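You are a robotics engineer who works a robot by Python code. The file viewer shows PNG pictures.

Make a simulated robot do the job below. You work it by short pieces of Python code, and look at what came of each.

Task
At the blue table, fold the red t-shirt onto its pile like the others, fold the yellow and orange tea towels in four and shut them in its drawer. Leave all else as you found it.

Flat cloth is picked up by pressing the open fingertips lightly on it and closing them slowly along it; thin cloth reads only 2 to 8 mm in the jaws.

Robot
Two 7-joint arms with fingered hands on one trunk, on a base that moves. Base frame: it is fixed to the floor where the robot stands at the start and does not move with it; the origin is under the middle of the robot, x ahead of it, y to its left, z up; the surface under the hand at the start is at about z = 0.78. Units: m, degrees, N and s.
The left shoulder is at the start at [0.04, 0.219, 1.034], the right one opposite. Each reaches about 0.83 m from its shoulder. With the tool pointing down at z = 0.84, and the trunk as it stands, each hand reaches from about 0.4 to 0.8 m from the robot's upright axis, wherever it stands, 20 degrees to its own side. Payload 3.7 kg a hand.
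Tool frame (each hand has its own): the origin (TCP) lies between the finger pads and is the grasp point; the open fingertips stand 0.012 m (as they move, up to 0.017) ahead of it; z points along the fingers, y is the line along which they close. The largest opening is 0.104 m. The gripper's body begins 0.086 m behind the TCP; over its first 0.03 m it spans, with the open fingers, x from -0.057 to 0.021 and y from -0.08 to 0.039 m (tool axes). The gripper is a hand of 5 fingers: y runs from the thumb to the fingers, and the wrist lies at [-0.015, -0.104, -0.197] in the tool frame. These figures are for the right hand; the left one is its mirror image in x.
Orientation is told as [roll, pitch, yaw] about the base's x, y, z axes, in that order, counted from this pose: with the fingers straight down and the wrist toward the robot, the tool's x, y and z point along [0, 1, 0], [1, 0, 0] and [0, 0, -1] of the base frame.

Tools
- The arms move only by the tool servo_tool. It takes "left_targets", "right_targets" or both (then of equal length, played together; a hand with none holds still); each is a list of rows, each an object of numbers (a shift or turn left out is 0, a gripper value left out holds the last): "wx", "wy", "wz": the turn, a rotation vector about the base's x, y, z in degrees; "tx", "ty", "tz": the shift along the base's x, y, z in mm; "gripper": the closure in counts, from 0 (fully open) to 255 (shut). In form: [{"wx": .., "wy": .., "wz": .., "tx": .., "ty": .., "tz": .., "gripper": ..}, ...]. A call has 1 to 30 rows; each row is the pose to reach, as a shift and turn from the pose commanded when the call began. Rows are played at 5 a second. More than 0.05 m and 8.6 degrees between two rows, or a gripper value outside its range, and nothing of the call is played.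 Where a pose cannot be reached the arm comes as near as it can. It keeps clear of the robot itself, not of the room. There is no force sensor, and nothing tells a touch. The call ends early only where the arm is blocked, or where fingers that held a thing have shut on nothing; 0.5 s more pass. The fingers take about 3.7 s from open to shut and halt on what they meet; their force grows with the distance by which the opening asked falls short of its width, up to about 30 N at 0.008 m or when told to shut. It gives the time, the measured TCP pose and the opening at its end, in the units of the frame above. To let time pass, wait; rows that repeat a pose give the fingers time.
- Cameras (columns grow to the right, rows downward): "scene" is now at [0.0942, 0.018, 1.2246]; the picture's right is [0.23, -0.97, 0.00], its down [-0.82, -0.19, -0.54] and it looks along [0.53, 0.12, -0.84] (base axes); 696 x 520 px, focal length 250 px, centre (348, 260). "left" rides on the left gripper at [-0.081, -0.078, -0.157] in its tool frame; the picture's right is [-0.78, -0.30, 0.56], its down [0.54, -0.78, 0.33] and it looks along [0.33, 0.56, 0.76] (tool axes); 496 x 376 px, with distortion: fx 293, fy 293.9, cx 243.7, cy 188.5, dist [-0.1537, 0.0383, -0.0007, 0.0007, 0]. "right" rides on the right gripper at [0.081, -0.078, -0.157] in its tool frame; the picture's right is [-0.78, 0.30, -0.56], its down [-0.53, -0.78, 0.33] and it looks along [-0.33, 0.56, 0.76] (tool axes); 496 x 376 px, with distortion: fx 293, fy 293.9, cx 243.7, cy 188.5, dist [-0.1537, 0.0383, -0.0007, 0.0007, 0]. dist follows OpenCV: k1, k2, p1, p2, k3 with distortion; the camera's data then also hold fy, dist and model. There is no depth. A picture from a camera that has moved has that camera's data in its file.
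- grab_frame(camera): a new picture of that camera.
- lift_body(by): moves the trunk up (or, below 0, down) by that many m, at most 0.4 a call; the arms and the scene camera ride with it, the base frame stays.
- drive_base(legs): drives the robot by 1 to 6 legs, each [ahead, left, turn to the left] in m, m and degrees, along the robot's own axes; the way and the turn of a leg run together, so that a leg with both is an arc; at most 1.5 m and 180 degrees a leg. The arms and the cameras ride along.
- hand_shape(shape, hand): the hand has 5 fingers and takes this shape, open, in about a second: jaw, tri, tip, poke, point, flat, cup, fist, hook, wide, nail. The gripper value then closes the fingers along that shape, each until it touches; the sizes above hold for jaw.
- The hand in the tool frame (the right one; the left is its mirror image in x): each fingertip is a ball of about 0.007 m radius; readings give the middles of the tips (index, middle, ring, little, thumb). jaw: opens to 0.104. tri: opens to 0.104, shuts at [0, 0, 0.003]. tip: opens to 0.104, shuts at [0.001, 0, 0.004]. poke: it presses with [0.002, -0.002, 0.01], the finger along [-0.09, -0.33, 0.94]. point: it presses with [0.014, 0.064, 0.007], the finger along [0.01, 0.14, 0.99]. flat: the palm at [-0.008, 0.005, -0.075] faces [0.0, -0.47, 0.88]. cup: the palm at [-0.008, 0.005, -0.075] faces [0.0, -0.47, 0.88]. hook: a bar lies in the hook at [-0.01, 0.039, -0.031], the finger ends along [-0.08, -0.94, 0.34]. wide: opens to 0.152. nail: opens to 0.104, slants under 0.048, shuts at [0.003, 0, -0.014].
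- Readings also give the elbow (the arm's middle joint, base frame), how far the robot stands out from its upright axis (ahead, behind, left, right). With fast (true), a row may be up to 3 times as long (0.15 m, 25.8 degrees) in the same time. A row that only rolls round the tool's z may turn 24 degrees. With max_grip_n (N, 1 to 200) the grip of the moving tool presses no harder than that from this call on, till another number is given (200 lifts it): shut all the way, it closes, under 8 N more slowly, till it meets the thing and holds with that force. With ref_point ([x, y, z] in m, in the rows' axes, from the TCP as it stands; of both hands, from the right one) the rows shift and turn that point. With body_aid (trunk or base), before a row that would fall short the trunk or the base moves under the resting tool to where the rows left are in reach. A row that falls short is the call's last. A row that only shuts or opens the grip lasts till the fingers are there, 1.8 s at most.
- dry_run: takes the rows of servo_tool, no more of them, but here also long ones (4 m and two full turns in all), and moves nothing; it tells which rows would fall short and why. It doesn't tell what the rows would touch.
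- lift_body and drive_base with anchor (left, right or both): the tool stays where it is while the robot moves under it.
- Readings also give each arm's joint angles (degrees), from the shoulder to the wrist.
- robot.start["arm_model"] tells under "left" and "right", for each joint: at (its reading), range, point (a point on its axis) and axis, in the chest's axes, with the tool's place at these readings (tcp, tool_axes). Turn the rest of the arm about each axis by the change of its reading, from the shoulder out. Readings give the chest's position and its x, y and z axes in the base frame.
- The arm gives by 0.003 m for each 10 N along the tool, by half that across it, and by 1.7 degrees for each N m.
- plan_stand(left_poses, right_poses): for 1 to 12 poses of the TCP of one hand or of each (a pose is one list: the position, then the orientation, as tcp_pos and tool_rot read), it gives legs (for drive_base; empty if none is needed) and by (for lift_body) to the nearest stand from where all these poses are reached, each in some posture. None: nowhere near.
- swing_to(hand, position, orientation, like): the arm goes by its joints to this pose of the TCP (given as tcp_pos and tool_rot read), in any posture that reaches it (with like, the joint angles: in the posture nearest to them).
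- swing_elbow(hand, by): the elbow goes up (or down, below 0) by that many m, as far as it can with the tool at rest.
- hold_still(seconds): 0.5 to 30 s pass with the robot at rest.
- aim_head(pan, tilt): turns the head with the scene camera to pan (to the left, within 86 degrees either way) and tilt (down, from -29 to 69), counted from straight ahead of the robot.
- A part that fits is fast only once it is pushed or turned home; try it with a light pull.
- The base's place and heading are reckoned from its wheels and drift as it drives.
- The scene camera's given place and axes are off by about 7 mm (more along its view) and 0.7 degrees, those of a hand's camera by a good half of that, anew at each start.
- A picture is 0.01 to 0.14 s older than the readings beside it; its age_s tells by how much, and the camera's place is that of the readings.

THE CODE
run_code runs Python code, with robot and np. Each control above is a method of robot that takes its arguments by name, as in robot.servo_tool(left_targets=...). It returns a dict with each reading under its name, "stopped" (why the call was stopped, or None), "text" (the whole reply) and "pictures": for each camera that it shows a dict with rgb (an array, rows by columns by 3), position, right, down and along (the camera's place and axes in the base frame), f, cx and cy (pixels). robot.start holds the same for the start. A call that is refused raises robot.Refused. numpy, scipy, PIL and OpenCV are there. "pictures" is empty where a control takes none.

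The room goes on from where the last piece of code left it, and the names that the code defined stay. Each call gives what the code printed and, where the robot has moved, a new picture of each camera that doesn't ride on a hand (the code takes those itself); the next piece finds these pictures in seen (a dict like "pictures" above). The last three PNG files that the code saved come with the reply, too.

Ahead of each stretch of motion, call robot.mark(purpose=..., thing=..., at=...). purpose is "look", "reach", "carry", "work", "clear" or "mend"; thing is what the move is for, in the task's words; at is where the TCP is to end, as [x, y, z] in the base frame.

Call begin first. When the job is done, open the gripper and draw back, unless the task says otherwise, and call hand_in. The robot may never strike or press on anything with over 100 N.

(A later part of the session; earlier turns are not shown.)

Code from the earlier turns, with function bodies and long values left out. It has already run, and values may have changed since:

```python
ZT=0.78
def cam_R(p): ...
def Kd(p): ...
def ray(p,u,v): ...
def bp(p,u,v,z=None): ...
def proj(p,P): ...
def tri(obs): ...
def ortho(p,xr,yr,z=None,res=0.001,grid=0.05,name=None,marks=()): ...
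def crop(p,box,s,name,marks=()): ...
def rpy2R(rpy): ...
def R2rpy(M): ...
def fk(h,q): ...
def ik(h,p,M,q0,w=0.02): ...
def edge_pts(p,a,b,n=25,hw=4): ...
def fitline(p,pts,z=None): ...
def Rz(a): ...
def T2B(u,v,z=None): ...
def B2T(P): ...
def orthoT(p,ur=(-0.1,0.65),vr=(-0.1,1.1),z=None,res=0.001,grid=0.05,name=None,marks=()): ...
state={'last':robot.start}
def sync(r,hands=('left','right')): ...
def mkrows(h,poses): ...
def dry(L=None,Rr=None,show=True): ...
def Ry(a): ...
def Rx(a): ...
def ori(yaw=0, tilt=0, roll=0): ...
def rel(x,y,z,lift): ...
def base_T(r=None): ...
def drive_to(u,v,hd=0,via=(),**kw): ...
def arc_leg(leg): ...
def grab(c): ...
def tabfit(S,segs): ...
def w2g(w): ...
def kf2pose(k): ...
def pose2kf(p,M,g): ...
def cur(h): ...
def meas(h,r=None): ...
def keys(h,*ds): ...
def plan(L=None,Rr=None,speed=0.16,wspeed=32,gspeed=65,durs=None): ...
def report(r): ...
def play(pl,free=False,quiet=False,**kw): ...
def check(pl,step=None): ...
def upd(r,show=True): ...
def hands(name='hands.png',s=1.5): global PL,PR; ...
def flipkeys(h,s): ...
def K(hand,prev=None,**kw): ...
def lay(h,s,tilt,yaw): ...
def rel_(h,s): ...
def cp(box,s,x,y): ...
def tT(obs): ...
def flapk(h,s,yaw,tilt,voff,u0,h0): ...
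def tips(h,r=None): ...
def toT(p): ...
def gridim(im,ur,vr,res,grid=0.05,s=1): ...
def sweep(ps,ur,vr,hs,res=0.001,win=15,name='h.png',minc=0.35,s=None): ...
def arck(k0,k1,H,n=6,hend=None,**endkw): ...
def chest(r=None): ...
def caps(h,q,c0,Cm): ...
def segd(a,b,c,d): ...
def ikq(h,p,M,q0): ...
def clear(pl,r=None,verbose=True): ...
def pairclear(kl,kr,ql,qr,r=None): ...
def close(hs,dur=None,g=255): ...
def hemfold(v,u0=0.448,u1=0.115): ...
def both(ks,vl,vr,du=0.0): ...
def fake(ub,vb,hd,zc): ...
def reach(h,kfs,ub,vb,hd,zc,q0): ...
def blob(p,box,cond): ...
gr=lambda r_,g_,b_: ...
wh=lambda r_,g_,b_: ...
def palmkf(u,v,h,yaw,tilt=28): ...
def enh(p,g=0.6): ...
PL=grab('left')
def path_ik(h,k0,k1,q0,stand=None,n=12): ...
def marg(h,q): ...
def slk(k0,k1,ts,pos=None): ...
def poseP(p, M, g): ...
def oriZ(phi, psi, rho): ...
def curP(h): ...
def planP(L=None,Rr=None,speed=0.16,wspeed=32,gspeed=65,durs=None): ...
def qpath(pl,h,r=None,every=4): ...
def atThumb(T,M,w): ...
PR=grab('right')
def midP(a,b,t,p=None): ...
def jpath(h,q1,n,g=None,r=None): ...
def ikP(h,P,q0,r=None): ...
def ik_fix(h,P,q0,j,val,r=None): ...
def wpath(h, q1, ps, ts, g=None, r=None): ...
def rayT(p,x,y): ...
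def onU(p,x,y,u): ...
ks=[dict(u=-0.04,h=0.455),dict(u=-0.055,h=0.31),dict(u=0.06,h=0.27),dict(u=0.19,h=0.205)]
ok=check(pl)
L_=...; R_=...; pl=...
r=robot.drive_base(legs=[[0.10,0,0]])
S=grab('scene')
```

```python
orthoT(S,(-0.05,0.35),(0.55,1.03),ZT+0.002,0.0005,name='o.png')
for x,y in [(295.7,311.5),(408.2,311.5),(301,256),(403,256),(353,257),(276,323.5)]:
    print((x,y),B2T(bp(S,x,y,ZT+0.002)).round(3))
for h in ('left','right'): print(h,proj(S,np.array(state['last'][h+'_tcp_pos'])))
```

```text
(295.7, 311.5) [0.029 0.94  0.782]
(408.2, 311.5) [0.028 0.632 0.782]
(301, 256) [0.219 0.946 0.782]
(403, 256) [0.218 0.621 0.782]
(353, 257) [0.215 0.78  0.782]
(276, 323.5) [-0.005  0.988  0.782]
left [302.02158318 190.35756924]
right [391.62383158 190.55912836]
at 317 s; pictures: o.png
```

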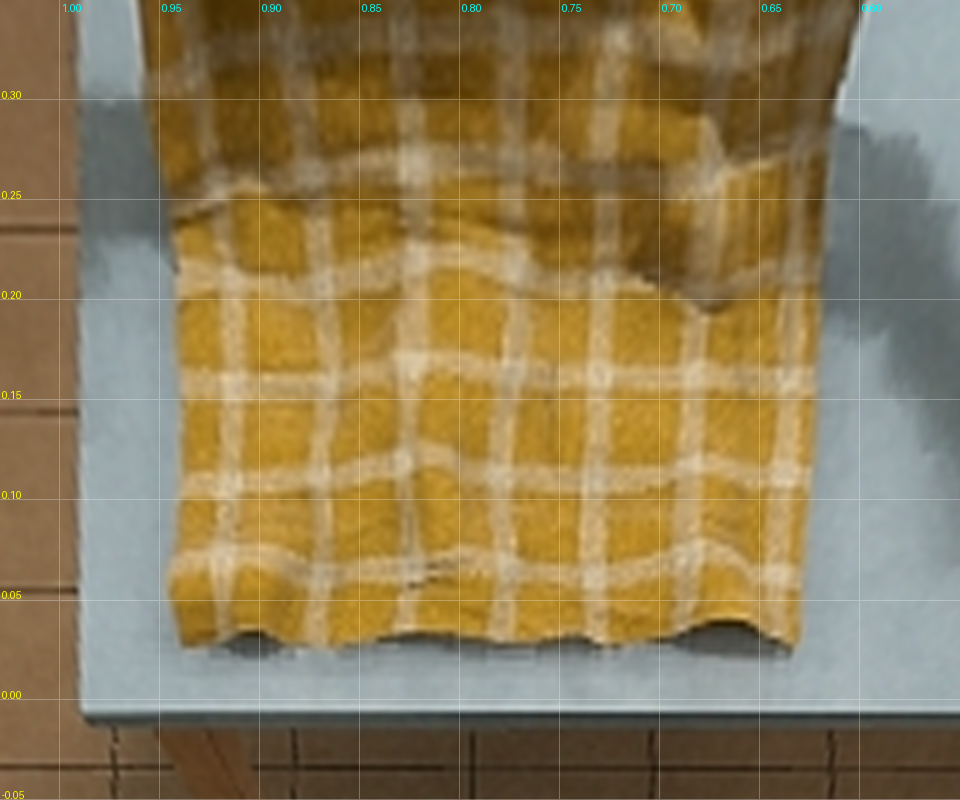

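```python
fR=kf2pose(np.array([0.062,0.678,0.042,82,42,0,255])); fL=kf2pose(np.array([0.060,0.918,0.04,-45,3,0,255]))
pts=[(0.25,0.168,0.12),(0.14,0.108,0.6),(0.072,0.06,0.95)]
L_=[midP(curP('left'),fL,t,(u,0.918,h)) for u,h,t in pts]; R_=[midP(curP('right'),fR,t,(u,0.678,h+0.004)) for u,h,t in pts]
pl=planP(L_,R_,speed=0.09,wspeed=25); ok=check(pl); clear(pl); qpath(pl,'right',every=3); qpath(pl,'left',every=6)
pl2=planP(L_+[fL],R_+[fR],speed=0.09,wspeed=25); check(pl2); clear(pl2)
```

```text
18 rows (step 1 ): ['every row is in reach']
arm-arm (np.float64(0.175), (17, 'Lfingers', 'Rfingers')) table (np.float64(0.055), (17, 'Rwrist')) ikerr 0.0003
right 2 [ 47.  42. -66.  74.  -4.  18. 127.] 0.0 [-0.13  0.38  1.06]
right 5 [ 41.  43. -61.  75.  -8.  27. 115.] 0.0003 [-0.15  0.37  1.05]
right 8 [ 37.  44. -59.  75. -13.  36. 104.] 0.0003 [-0.17  0.37  1.04]
right 11 [ 35.  45. -58.  76. -17.  43.  93.] 0.0003 [-0.18  0.36  1.04]
right 14 [ 33.  46. -59.  77. -24.  49.  81.] 0.0 [-0.19  0.36  1.03]
right 17 [ 32.  47. -59.  79. -29.  51.  73.] 0.0001 [-0.19  0.36  1.03]
left 5 [ 54.  44. -64.  92.  68. -38.  -4.] 0.0003 [-0.11  1.22  1.09]
left 11 [ 48.  49. -65. 106.  55. -42.   9.] 0.0003 [-0.15  1.24  1.08]
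left 17 [ 41.  51. -67. 113.  44. -46.  18.] 0.0001 [-0.17  1.25  1.07]
19 rows (step 1 ): ['every row is in reach']
arm-arm (np.float64(0.173), (18, 'Lfingers', 'Rfingers')) table (np.float64(0.039), (18, 'Rwrist')) ikerr 0.0003
at 317 s; pictures: scene
```

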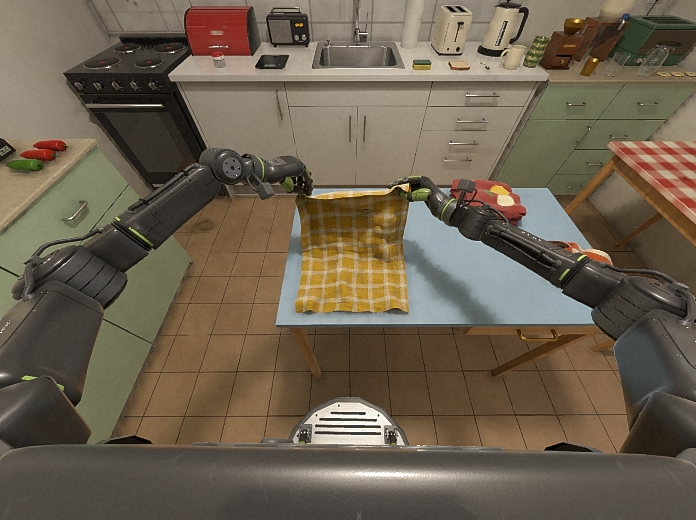

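```python
robot.mark(purpose='work',thing='yellow tea towel',at=T2B(0.06,0.80,ZT+0.03).round(3).tolist())
r=play(pl,free=True); hands('h.png',2); S=grab('scene'); crop(enh(S,0.8),(270,220,440,335),7,'c1.png')
```

```text
["left joints allow a turn about the tool's z of: [190.0, -110.0]", "right joints allow a turn about the tool's z of: [210.0, -360.0]"]
t=322.1 stopped=None
 left: uvh=[0.0722 0.9178 0.061 ] ytr=[-45.    3.9  -0.1] w=0.0017 err_mm=[ 0.2 -0.2  1. ] elbow=[-0.17  1.25  1.06] q=[ 40  50 -67 113  45 -46  18]
 right: uvh=[0.0717 0.6781 0.0644] ytr=[76.6 43.4  4.6] w=0.0020 err_mm=[-0.3  0.1  0.4] elbow=[-0.19  0.36  1.04] q=[ 33  48 -61  79 -28  52  72]
at 322 s; pictures: scene, h.png, c1.png
```

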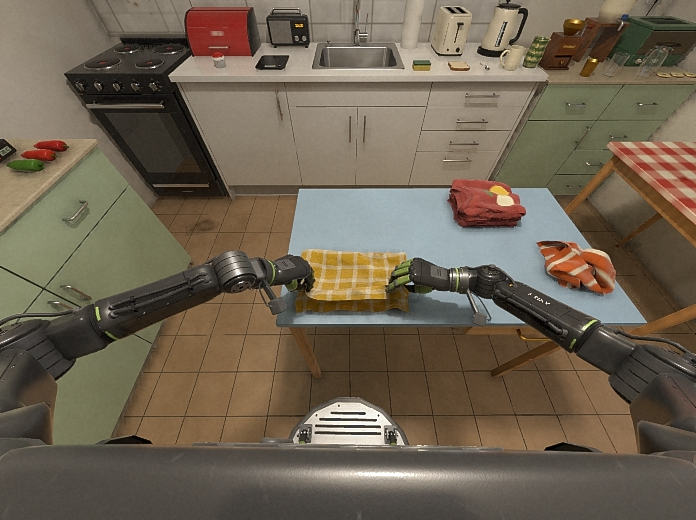

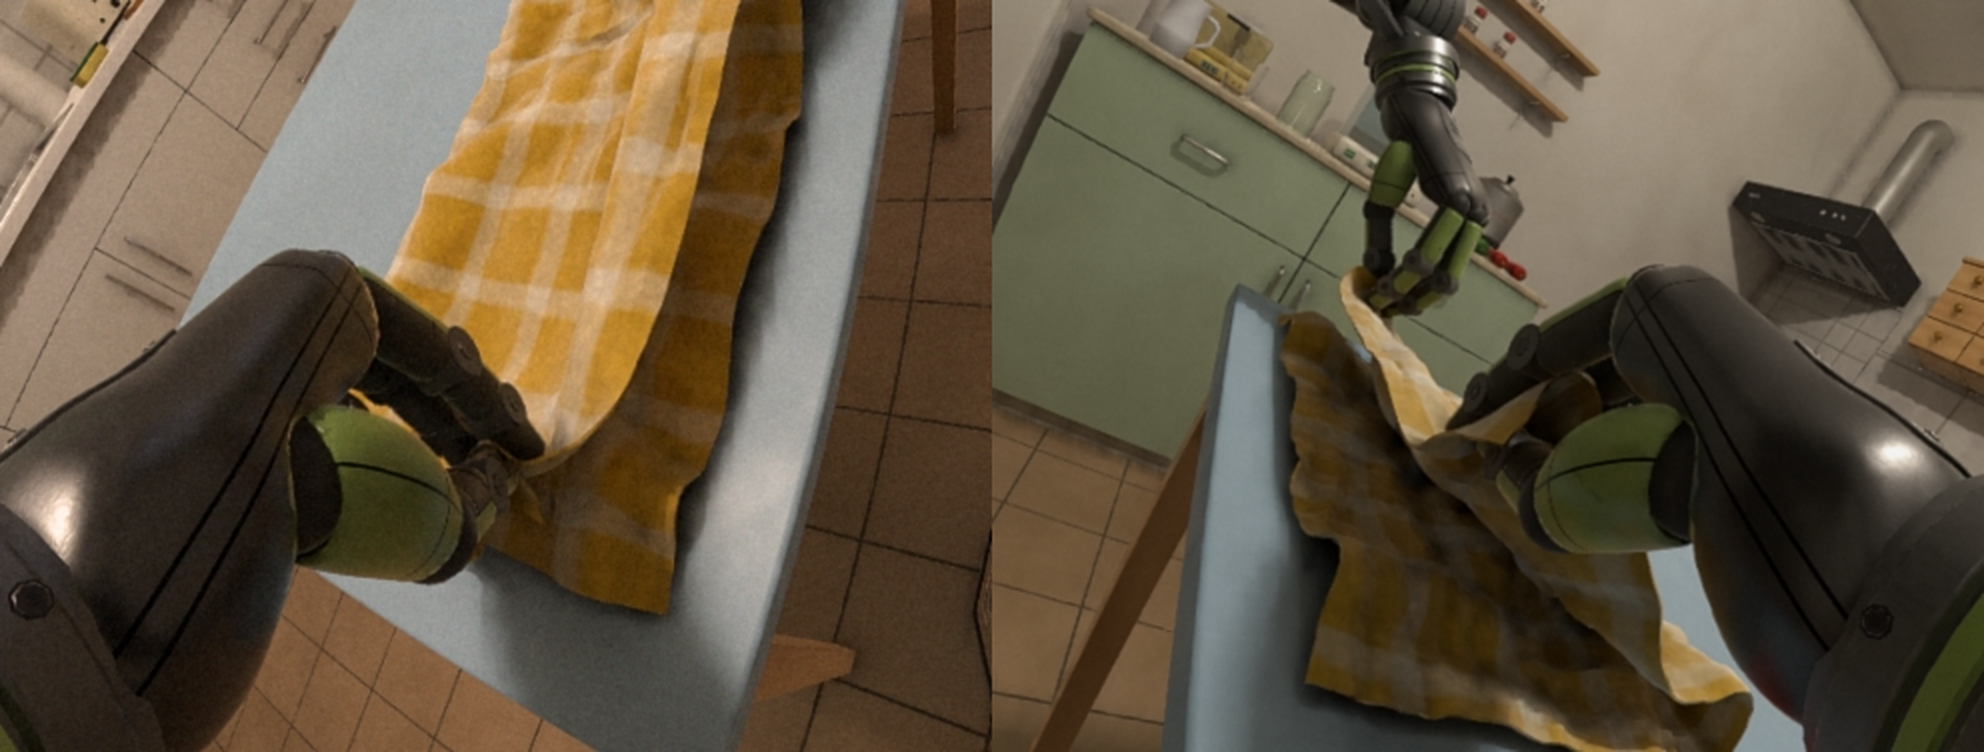

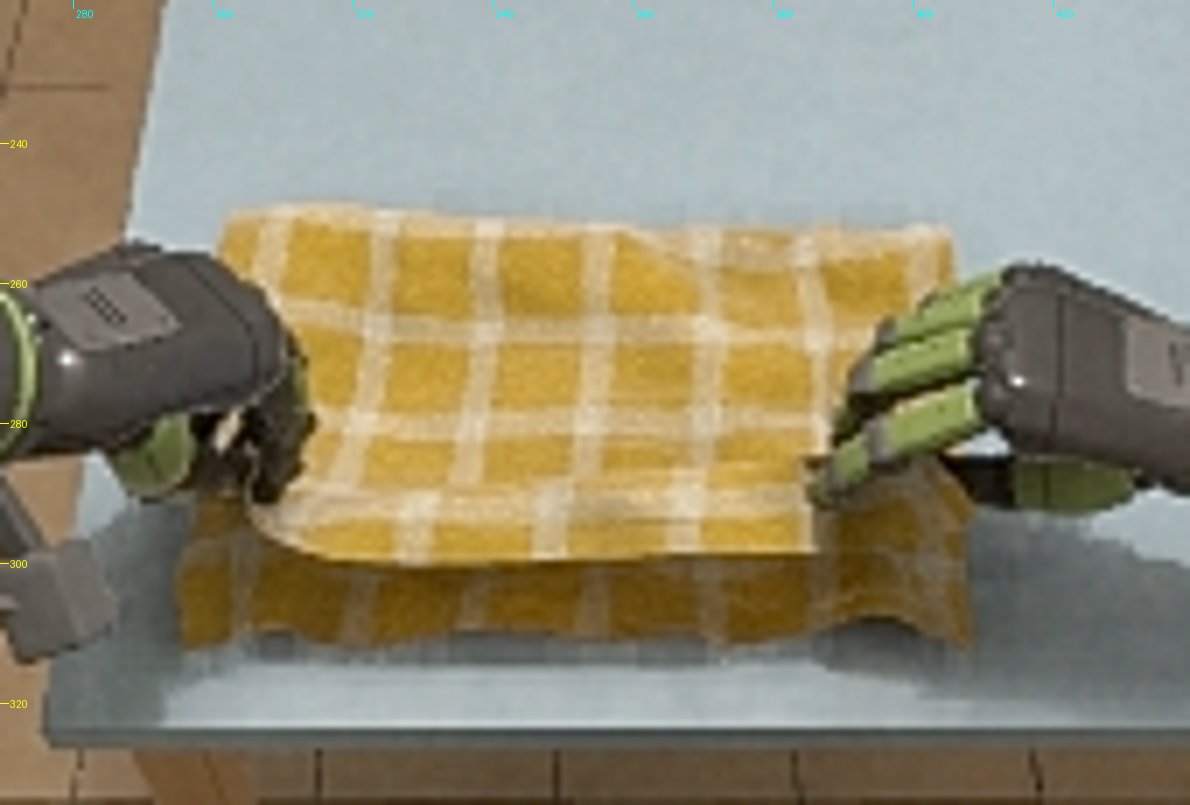

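```python
crop(enh(PL,0.7),(180,0,420,320),4,'c2.png')
for n,a,b in [('s3 edge',(327,300),(335,149)),('s4 edge',(346.5,299.5),(350,80)),('s3t1',(328,292),(299,141)),('s4t1',(347,291.5),(322,77)),('lowD',(295.7,312),(334,307)),('s3t2',(336.5,280),(268,148)),('s3t3',(338,266),(241,146))]:
    print(n,tT([(S,*a),(PL,*b)]))
print('lowC',tT([(S,407,312),(PR,157,342)]), B2T(bp(PR,157,342,ZT+0.003)).round(3), 'lowD',B2T(bp(PL,334,307,ZT+0.003)).round(3))
```

```text
s3 edge (array([0.0292, 0.8494, 0.0694]), array([0., 0.]))
s4 edge (array([0.0316, 0.8003, 0.0704]), array([0.0014, 0.0014]))
s3t1 (array([0.0512, 0.8479, 0.0734]), array([0.0012, 0.0012]))
s4t1 (array([0.0514, 0.799 , 0.0743]), array([0.0005, 0.0005]))
lowD (array([0.0181, 0.9351, 0.0223]), array([0.0001, 0.0001]))
s3t2 (array([0.1174, 0.8297, 0.0229]), array([0.0008, 0.0008]))
s3t3 (array([0.1699, 0.8247, 0.0105]), array([0.0039, 0.0039]))
lowC (array([0.0302, 0.6354, 0.0093]), array([0.0064, 0.0064])) [0.041 0.643 0.783] lowD [0.025 0.936 0.783]
at 322 s; pictures: c2.png
```

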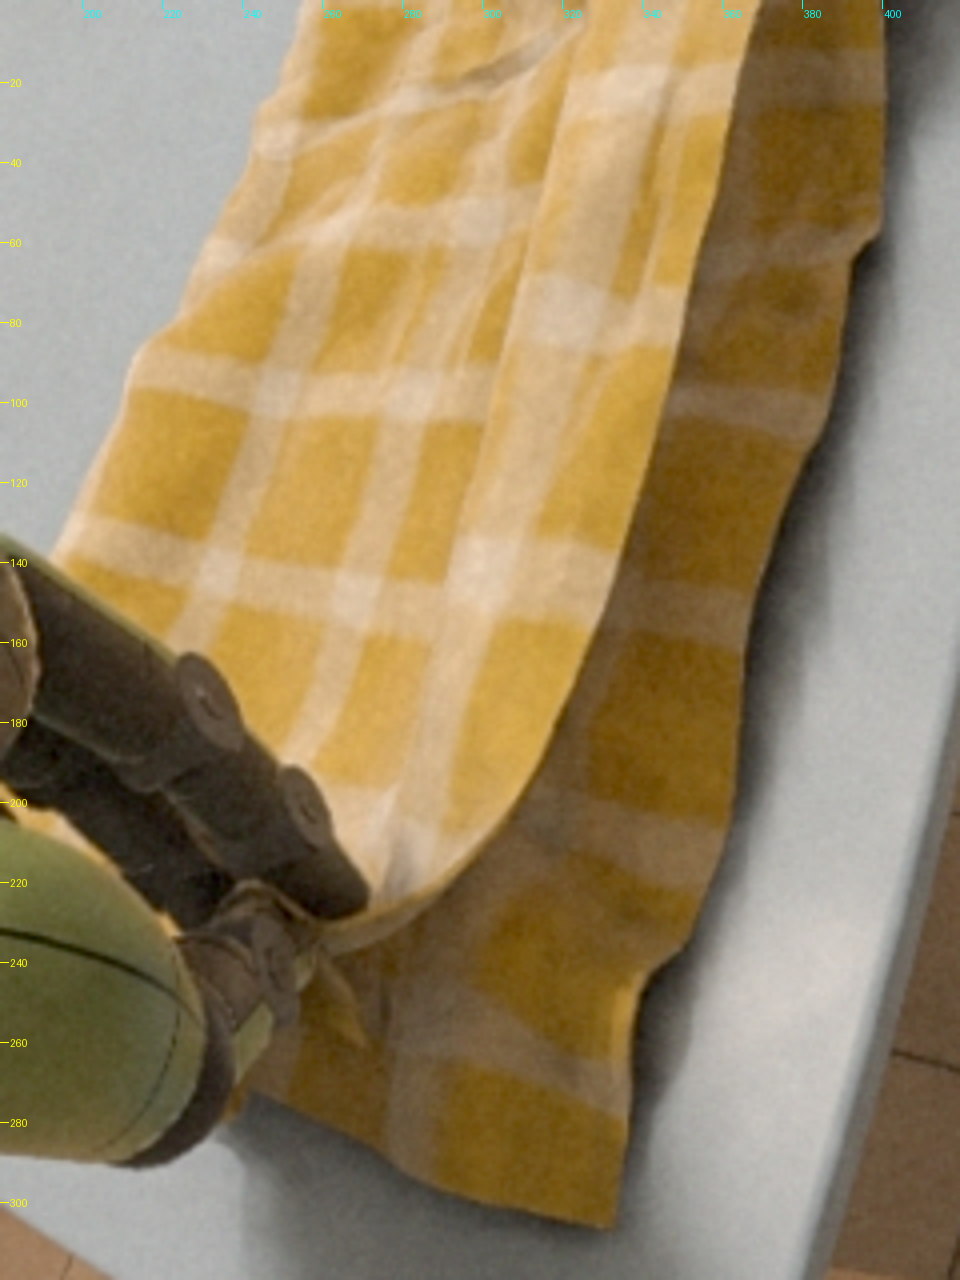

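```python
L_=keys('left',dict(u=0.058,v=0.903,h=0.036,yaw=-45,tilt=0,roll=0),dict(u=0.065,v=0.897,h=0.0145))
R_=keys('right',dict(u=0.060,v=0.662,h=0.042,yaw=82,tilt=42,roll=0),dict(u=0.066,v=0.657,h=0.030))
pl=plan(L_,R_,speed=[0.06,0.04]); clear(pl); r=play(pl)
hands('h.png',2); S=grab('scene'); crop(enh(S,0.8),(270,220,440,335),7,'c1.png')
```

```text
arm-arm (np.float64(0.171), (5, 'Lfingers', 'Rfingers')) table (np.float64(0.028), (5, 'Rwrist')) ikerr 0.0002
["left joints allow a turn about the tool's z of: [190.0, -120.0]", "right joints allow a turn about the tool's z of: [230.0, -240.0]"]
t=323.8 stopped=None
 left: uvh=[0.0646 0.8963 0.0164] ytr=[-45.   -0.    0.1] w=0.0020 err_mm=[-0.4 -0.7  1.9] elbow=[-0.16  1.22  1.04] q=[ 38  44 -69 107  40 -48  19]
 right: uvh=[0.0649 0.6575 0.0304] ytr=[81.6 41.9  0.3] w=0.0020 err_mm=[-1.1  0.5  0.4] elbow=[-0.19  0.36  1.03] q=[ 31  46 -61  72 -29  57  65]
at 324 s; pictures: scene, h.png, c1.png
```

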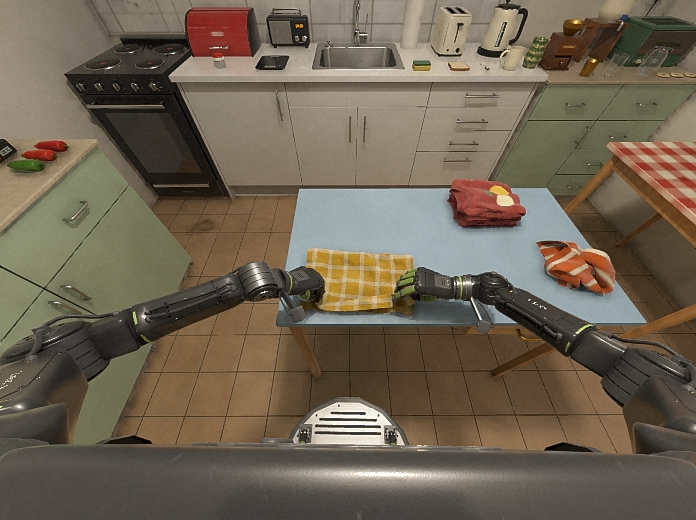

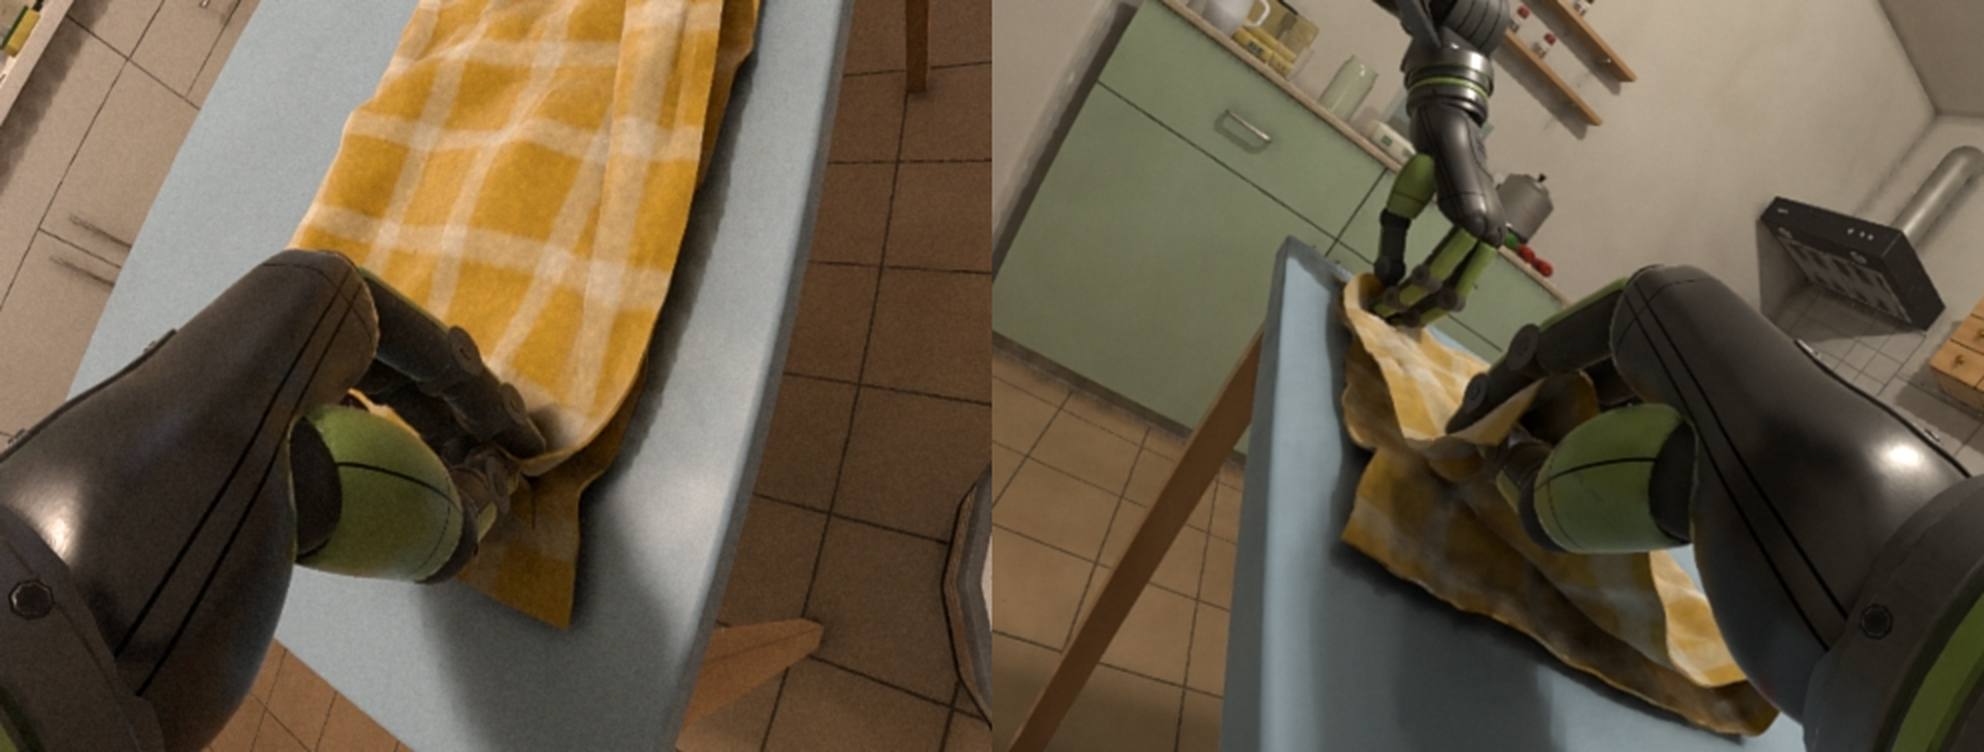

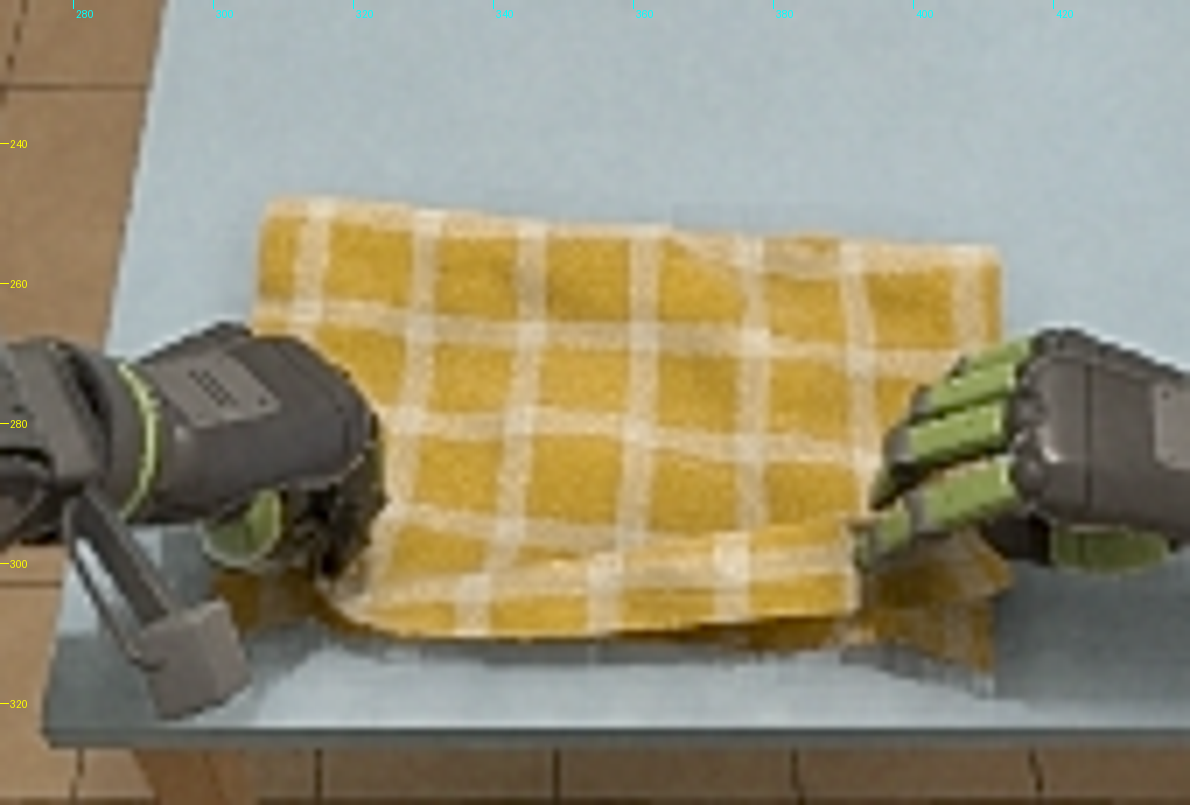

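```python
orthoT(S,(-0.03,0.30),(0.56,1.0),ZT+0.008,0.0004,name='o.png')
crop(enh(PR,0.6),(160,130,420,376),4,'c1.png')
orthoT(enh(PL,0.8),(-0.03,0.30),(0.56,1.0),ZT+0.008,0.0004,name='o2.png')
```

```text
at 324 s; pictures: o.png, c1.png, o2.png
```

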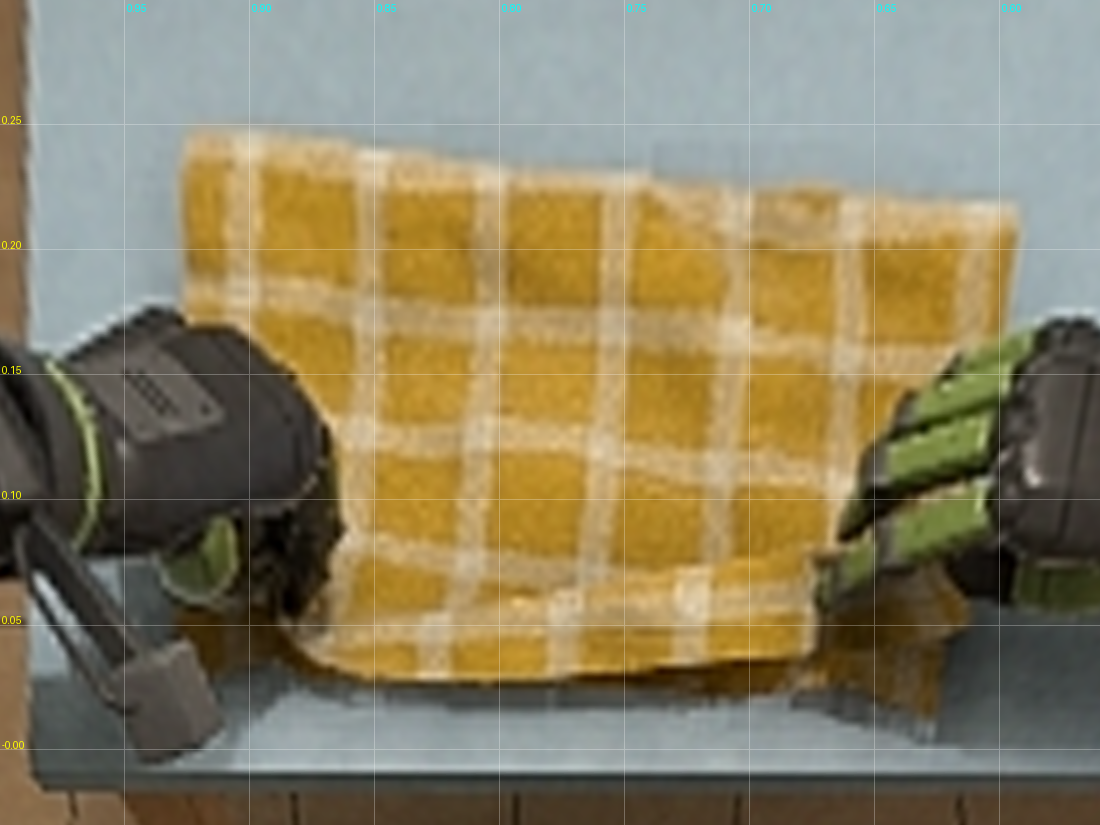

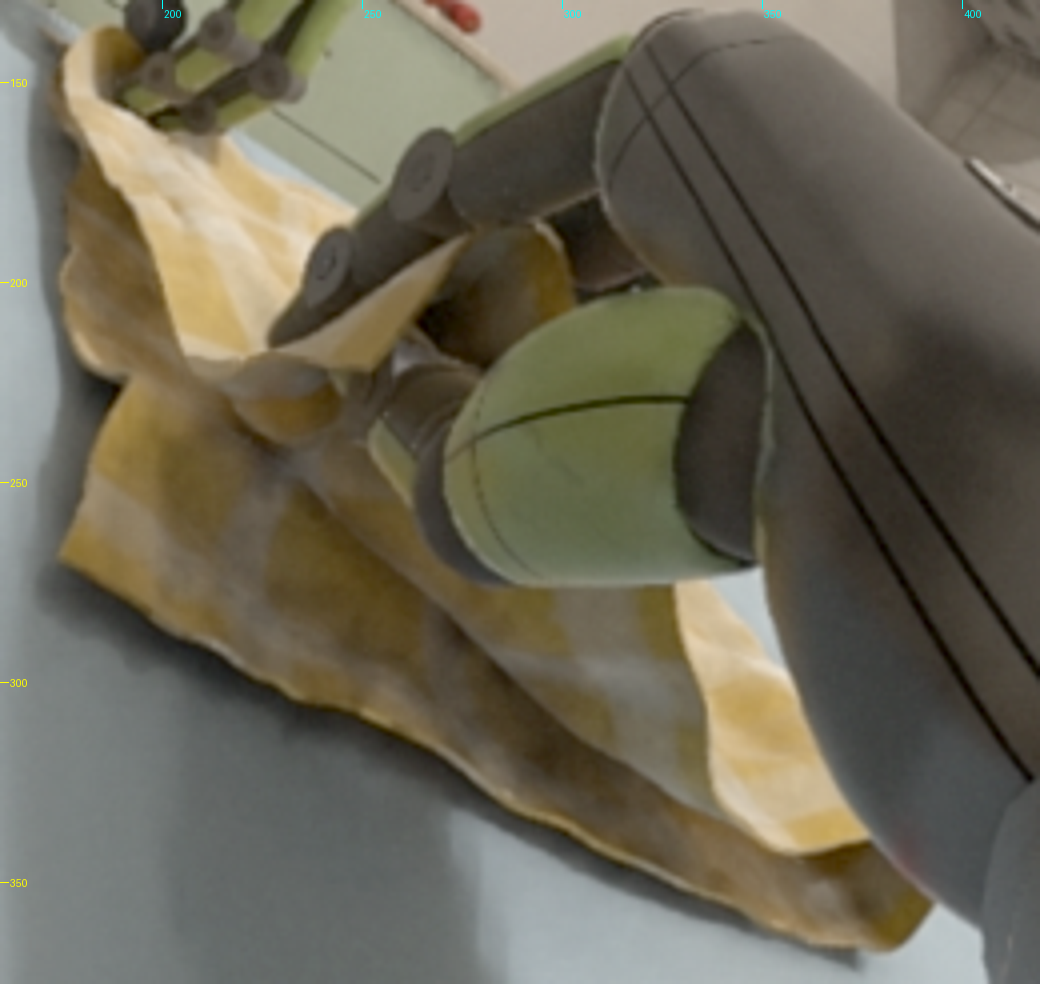

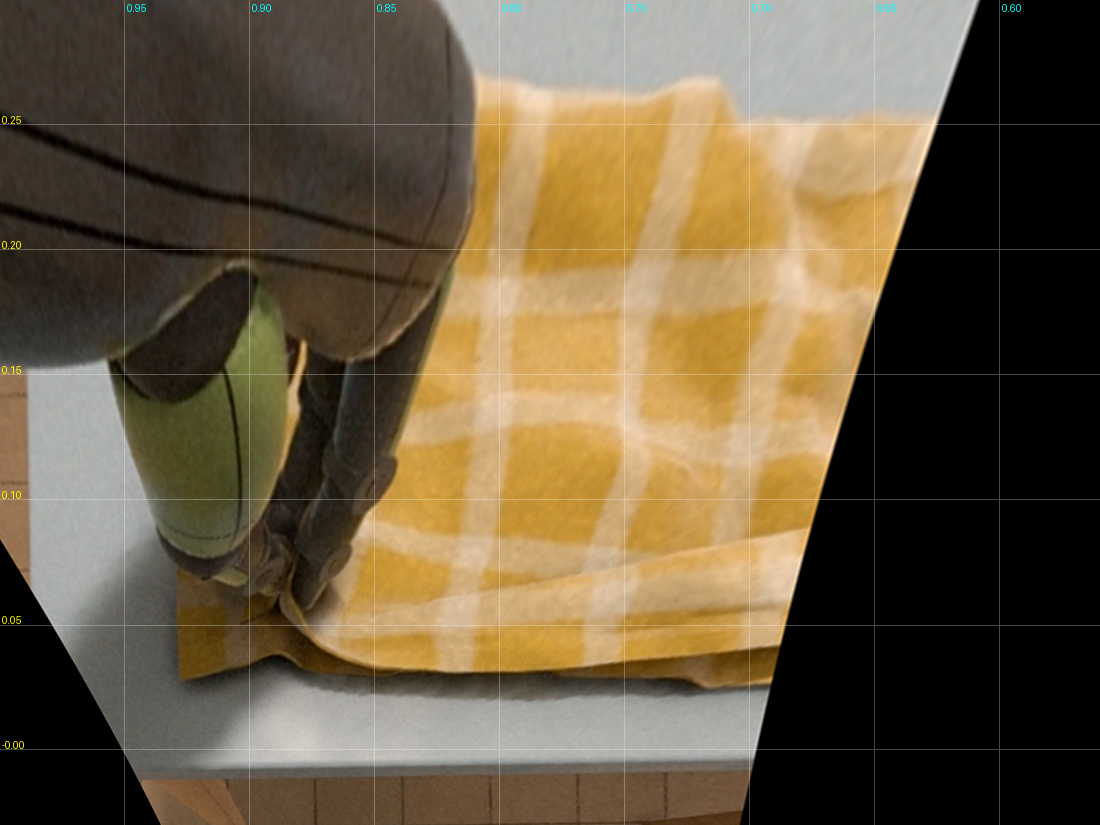

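```python
robot.mark(purpose='mend',thing='yellow tea towel',at=T2B(0.06,0.78,ZT+0.05).round(3).tolist())
aL=kf2pose(np.array([0.31,0.888,0.152,-45,25,0,255])); aR=kf2pose(np.array([0.30,0.648,0.155,0,15,62,255]))
cL,cR=curP('left'),curP('right')
pts=[(0.095,0.065,0.15),(0.20,0.15,0.65),(0.31,0.152,1),(0.25,0.148,0.8),(0.155,0.095,0.4),(0.078,0.055,0.05)]
L_=[midP(cL,aL,t,(u,0.896-0.008*t if i<3 else 0.892-0.004*t,h)) for i,(u,h,t) in enumerate(pts)]
R_=[midP(cR,aR,t,(u-(0.01 if i>1 else 0),0.657-0.009*t if i<3 else 0.652-0.004*t,h+0.004)) for i,(u,h,t) in enumerate(pts)]
pl=planP(L_,R_,speed=0.11,wspeed=30); ok=check(pl); clear(pl); qpath(pl,'right',every=5)
if ok:
    r=play(pl,free=True); hands('h.png',2); S=grab('scene'); orthoT(S,(-0.03,0.33),(0.56,1.0),ZT+0.008,0.0004,name='o.png')
```

```text
27 rows (step 1 ): ['every row is in reach']
arm-arm (np.float64(0.172), (0, 'Lfingers', 'Rfingers')) table (np.float64(0.036), (0, 'Rwrist')) ikerr 0.0003
right 4 [ 38.  48. -60.  74. -21.  49.  88.] 0.0 [-0.18  0.35  1.05]
right 9 [ 48.  45. -65.  70. -15.  35. 116.] 0.0 [-0.14  0.37  1.07]
right 14 [ 57.  36. -72.  54. -13.  30. 134.] 0.0 [-0.1   0.41  1.08]
right 19 [ 43.  45. -62.  69. -16.  41. 106.] 0.0 [-0.15  0.37  1.06]
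right 24 [ 34.  48. -59.  74. -24.  53.  78.] 0.0 [-0.19  0.35  1.04]
right 26 [ 32.  49. -59.  77. -27.  55.  71.] 0.0002 [-0.2   0.35  1.04]
["left joints allow a turn about the tool's z of: [190.0, -90.0]", "right joints allow a turn about the tool's z of: [220.0, -360.0]"]
t=329.7 stopped=None
 left: uvh=[0.0779 0.8914 0.0548] ytr=[-44.9   1.2   0.1] w=0.0020 err_mm=[-0.1 -0.4 -0.2] elbow=[-0.15  1.22  1.05] q=[ 43  44 -68 110  43 -51  20]
 right: uvh=[0.0675 0.6521 0.0594] ytr=[77.1 42.6  4.1] w=0.0012 err_mm=[-0.5  0.3  0.4] elbow=[-0.2   0.35  1.04] q=[ 31  49 -59  78 -28  55  71]
at 330 s; pictures: scene, h.png, o.png
```

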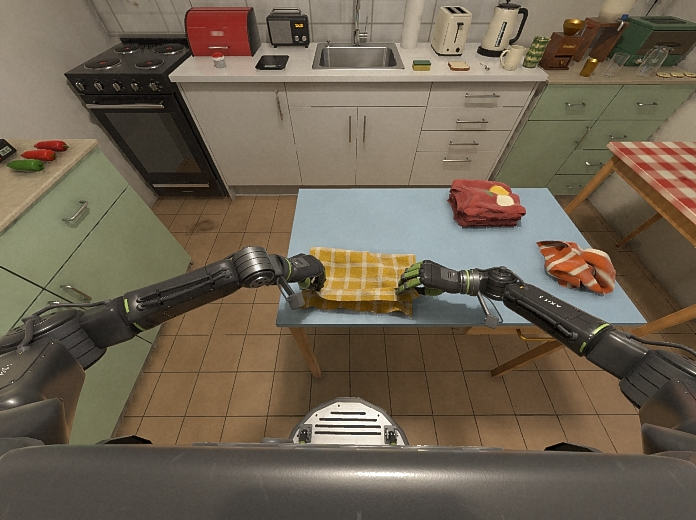

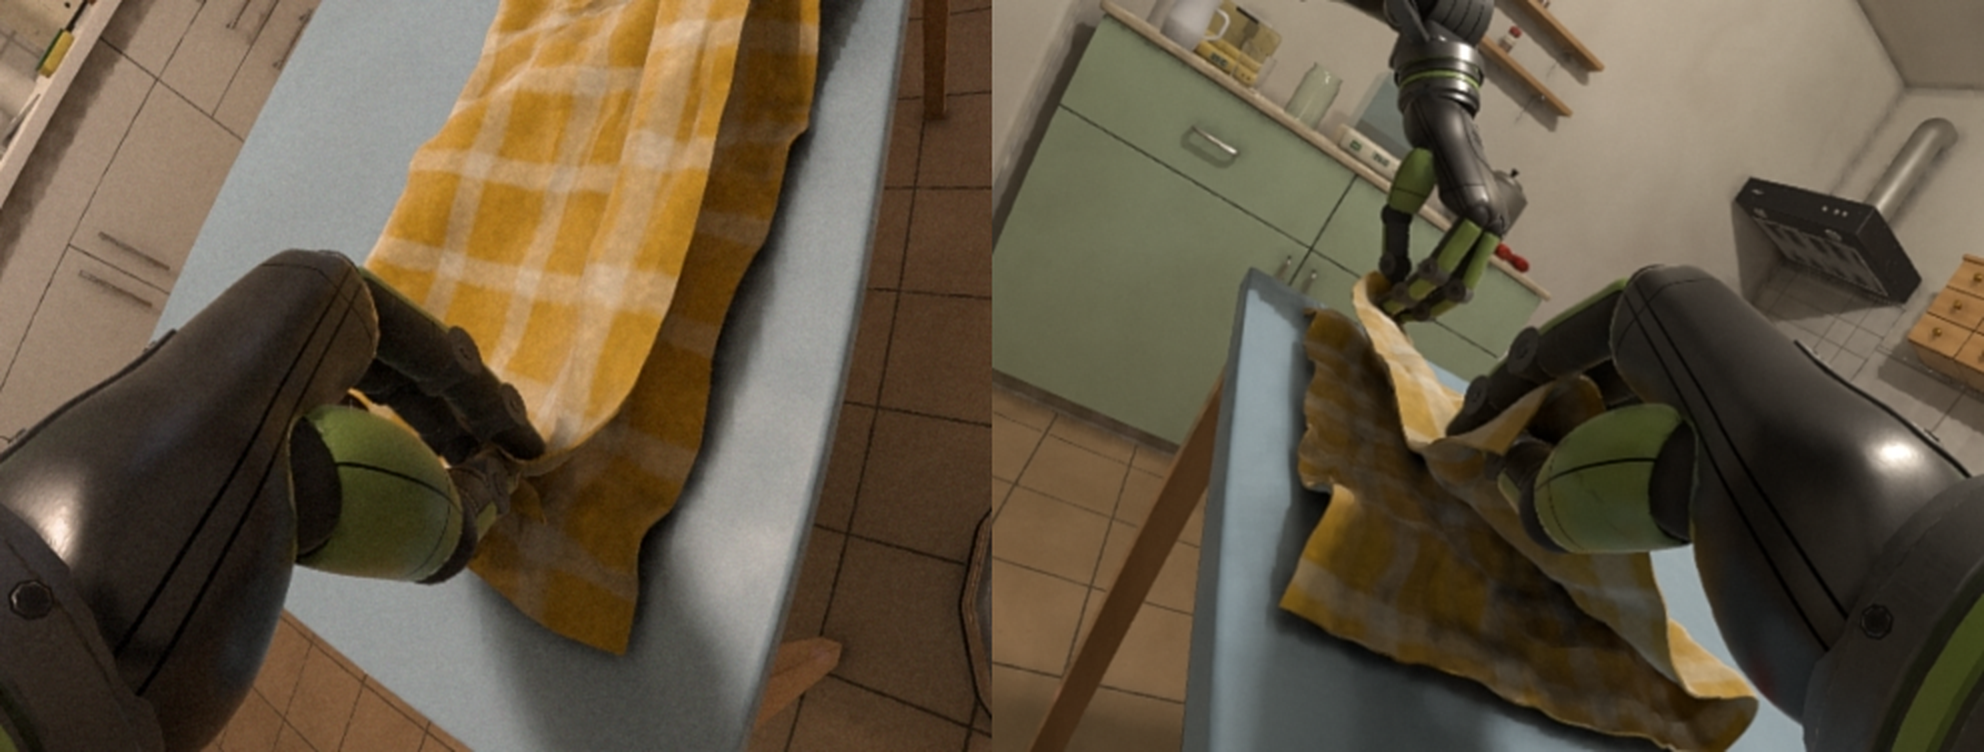

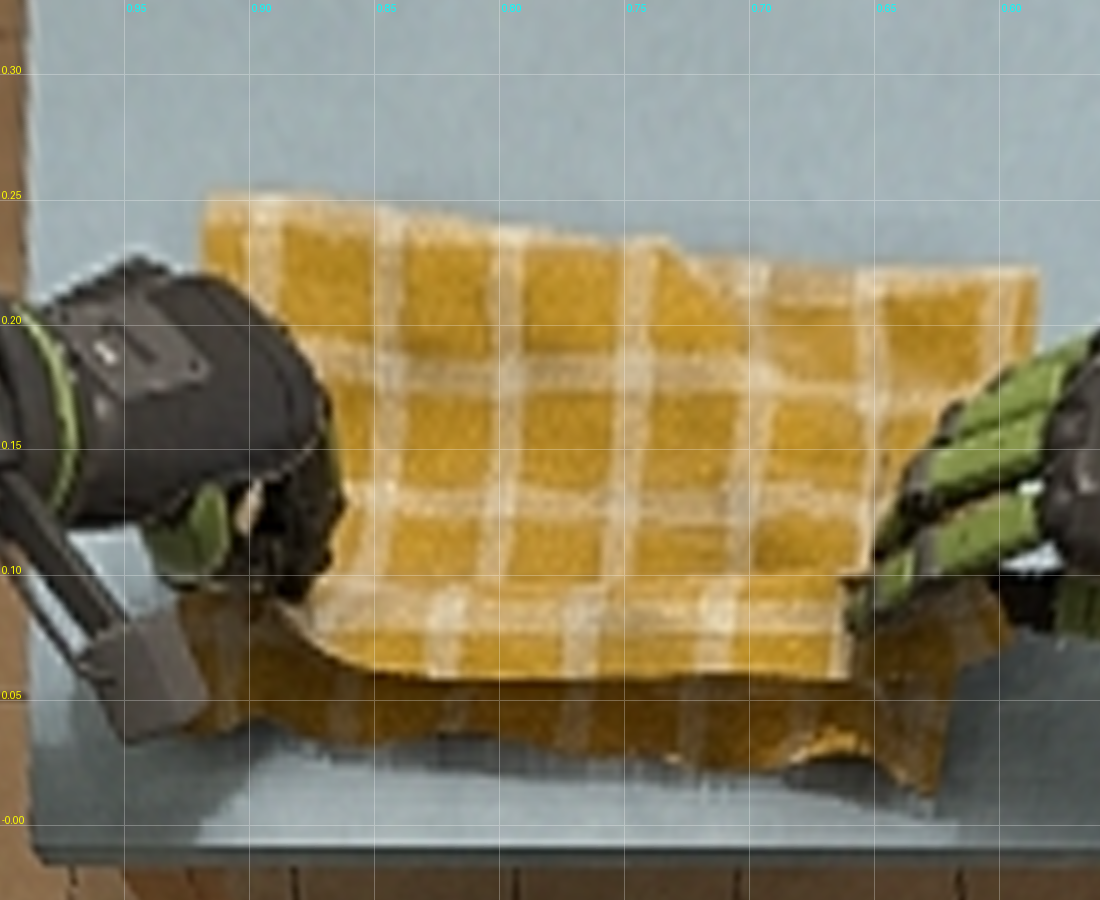

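```python
robot.mark(purpose='work',thing='yellow tea towel',at=T2B(0.035,0.77,ZT+0.02).round(3).tolist())
L_=keys('left',dict(u=0.046,v=0.894,h=0.032,yaw=-45,tilt=0,roll=0),dict(u=0.046,v=0.892,h=0.0142))
R_=keys('right',dict(u=0.03,v=0.654,h=0.04,yaw=80,tilt=42,roll=0),dict(u=0.026,v=0.653,h=0.028))
r=play(plan(L_,R_,speed=[0.06,0.04]),quiet=True)
robot.mark(purpose='clear',thing='yellow tea towel',at=T2B(0.02,0.59,ZT+0.04).round(3).tolist())
L_=keys('left',dict(),dict(du=-0.006,dv=0.006,g=w2g(0.018)),dict(du=-0.006,dv=0.006,g=w2g(0.036)))
R_=keys('right',dict(g=w2g(0.022)),dict(dv=-0.03,du=-0.004,dh=0.002),dict(dv=-0.035,du=-0.004,dh=0.012))
r=play(plan(L_,R_,durs=[1.0,0.7,0.7]))
hands('h.png',2); S=grab('scene'); orthoT(S,(-0.06,0.30),(0.54,1.0),ZT+0.008,0.0004,name='o.png')
```

```text
["left joints allow a turn about the tool's z of: [200.0, -110.0]", "right joints allow a turn about the tool's z of: [220.0, -230.0]"]
["left joints allow a turn about the tool's z of: [200.0, -120.0]", "right joints allow a turn about the tool's z of: [230.0, -240.0]"]
t=335.2 stopped=None
 left: uvh=[0.0345 0.9028 0.0161] ytr=[-45.    0.1   0. ] w=0.0386 err_mm=[ 0.5 -1.2  1.9] elbow=[-0.18  1.24  1.04] q=[ 36  47 -71 113  35 -48  23]
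 right: uvh=[0.0187 0.5866 0.0423] ytr=[79.8 42.2  0. ] w=0.0212 err_mm=[ 0.7 -1.4  0.3] elbow=[-0.25  0.32  1.06] q=[ 21  58 -54  79 -23  60  60]
at 336 s; pictures: scene, h.png, o.png
```

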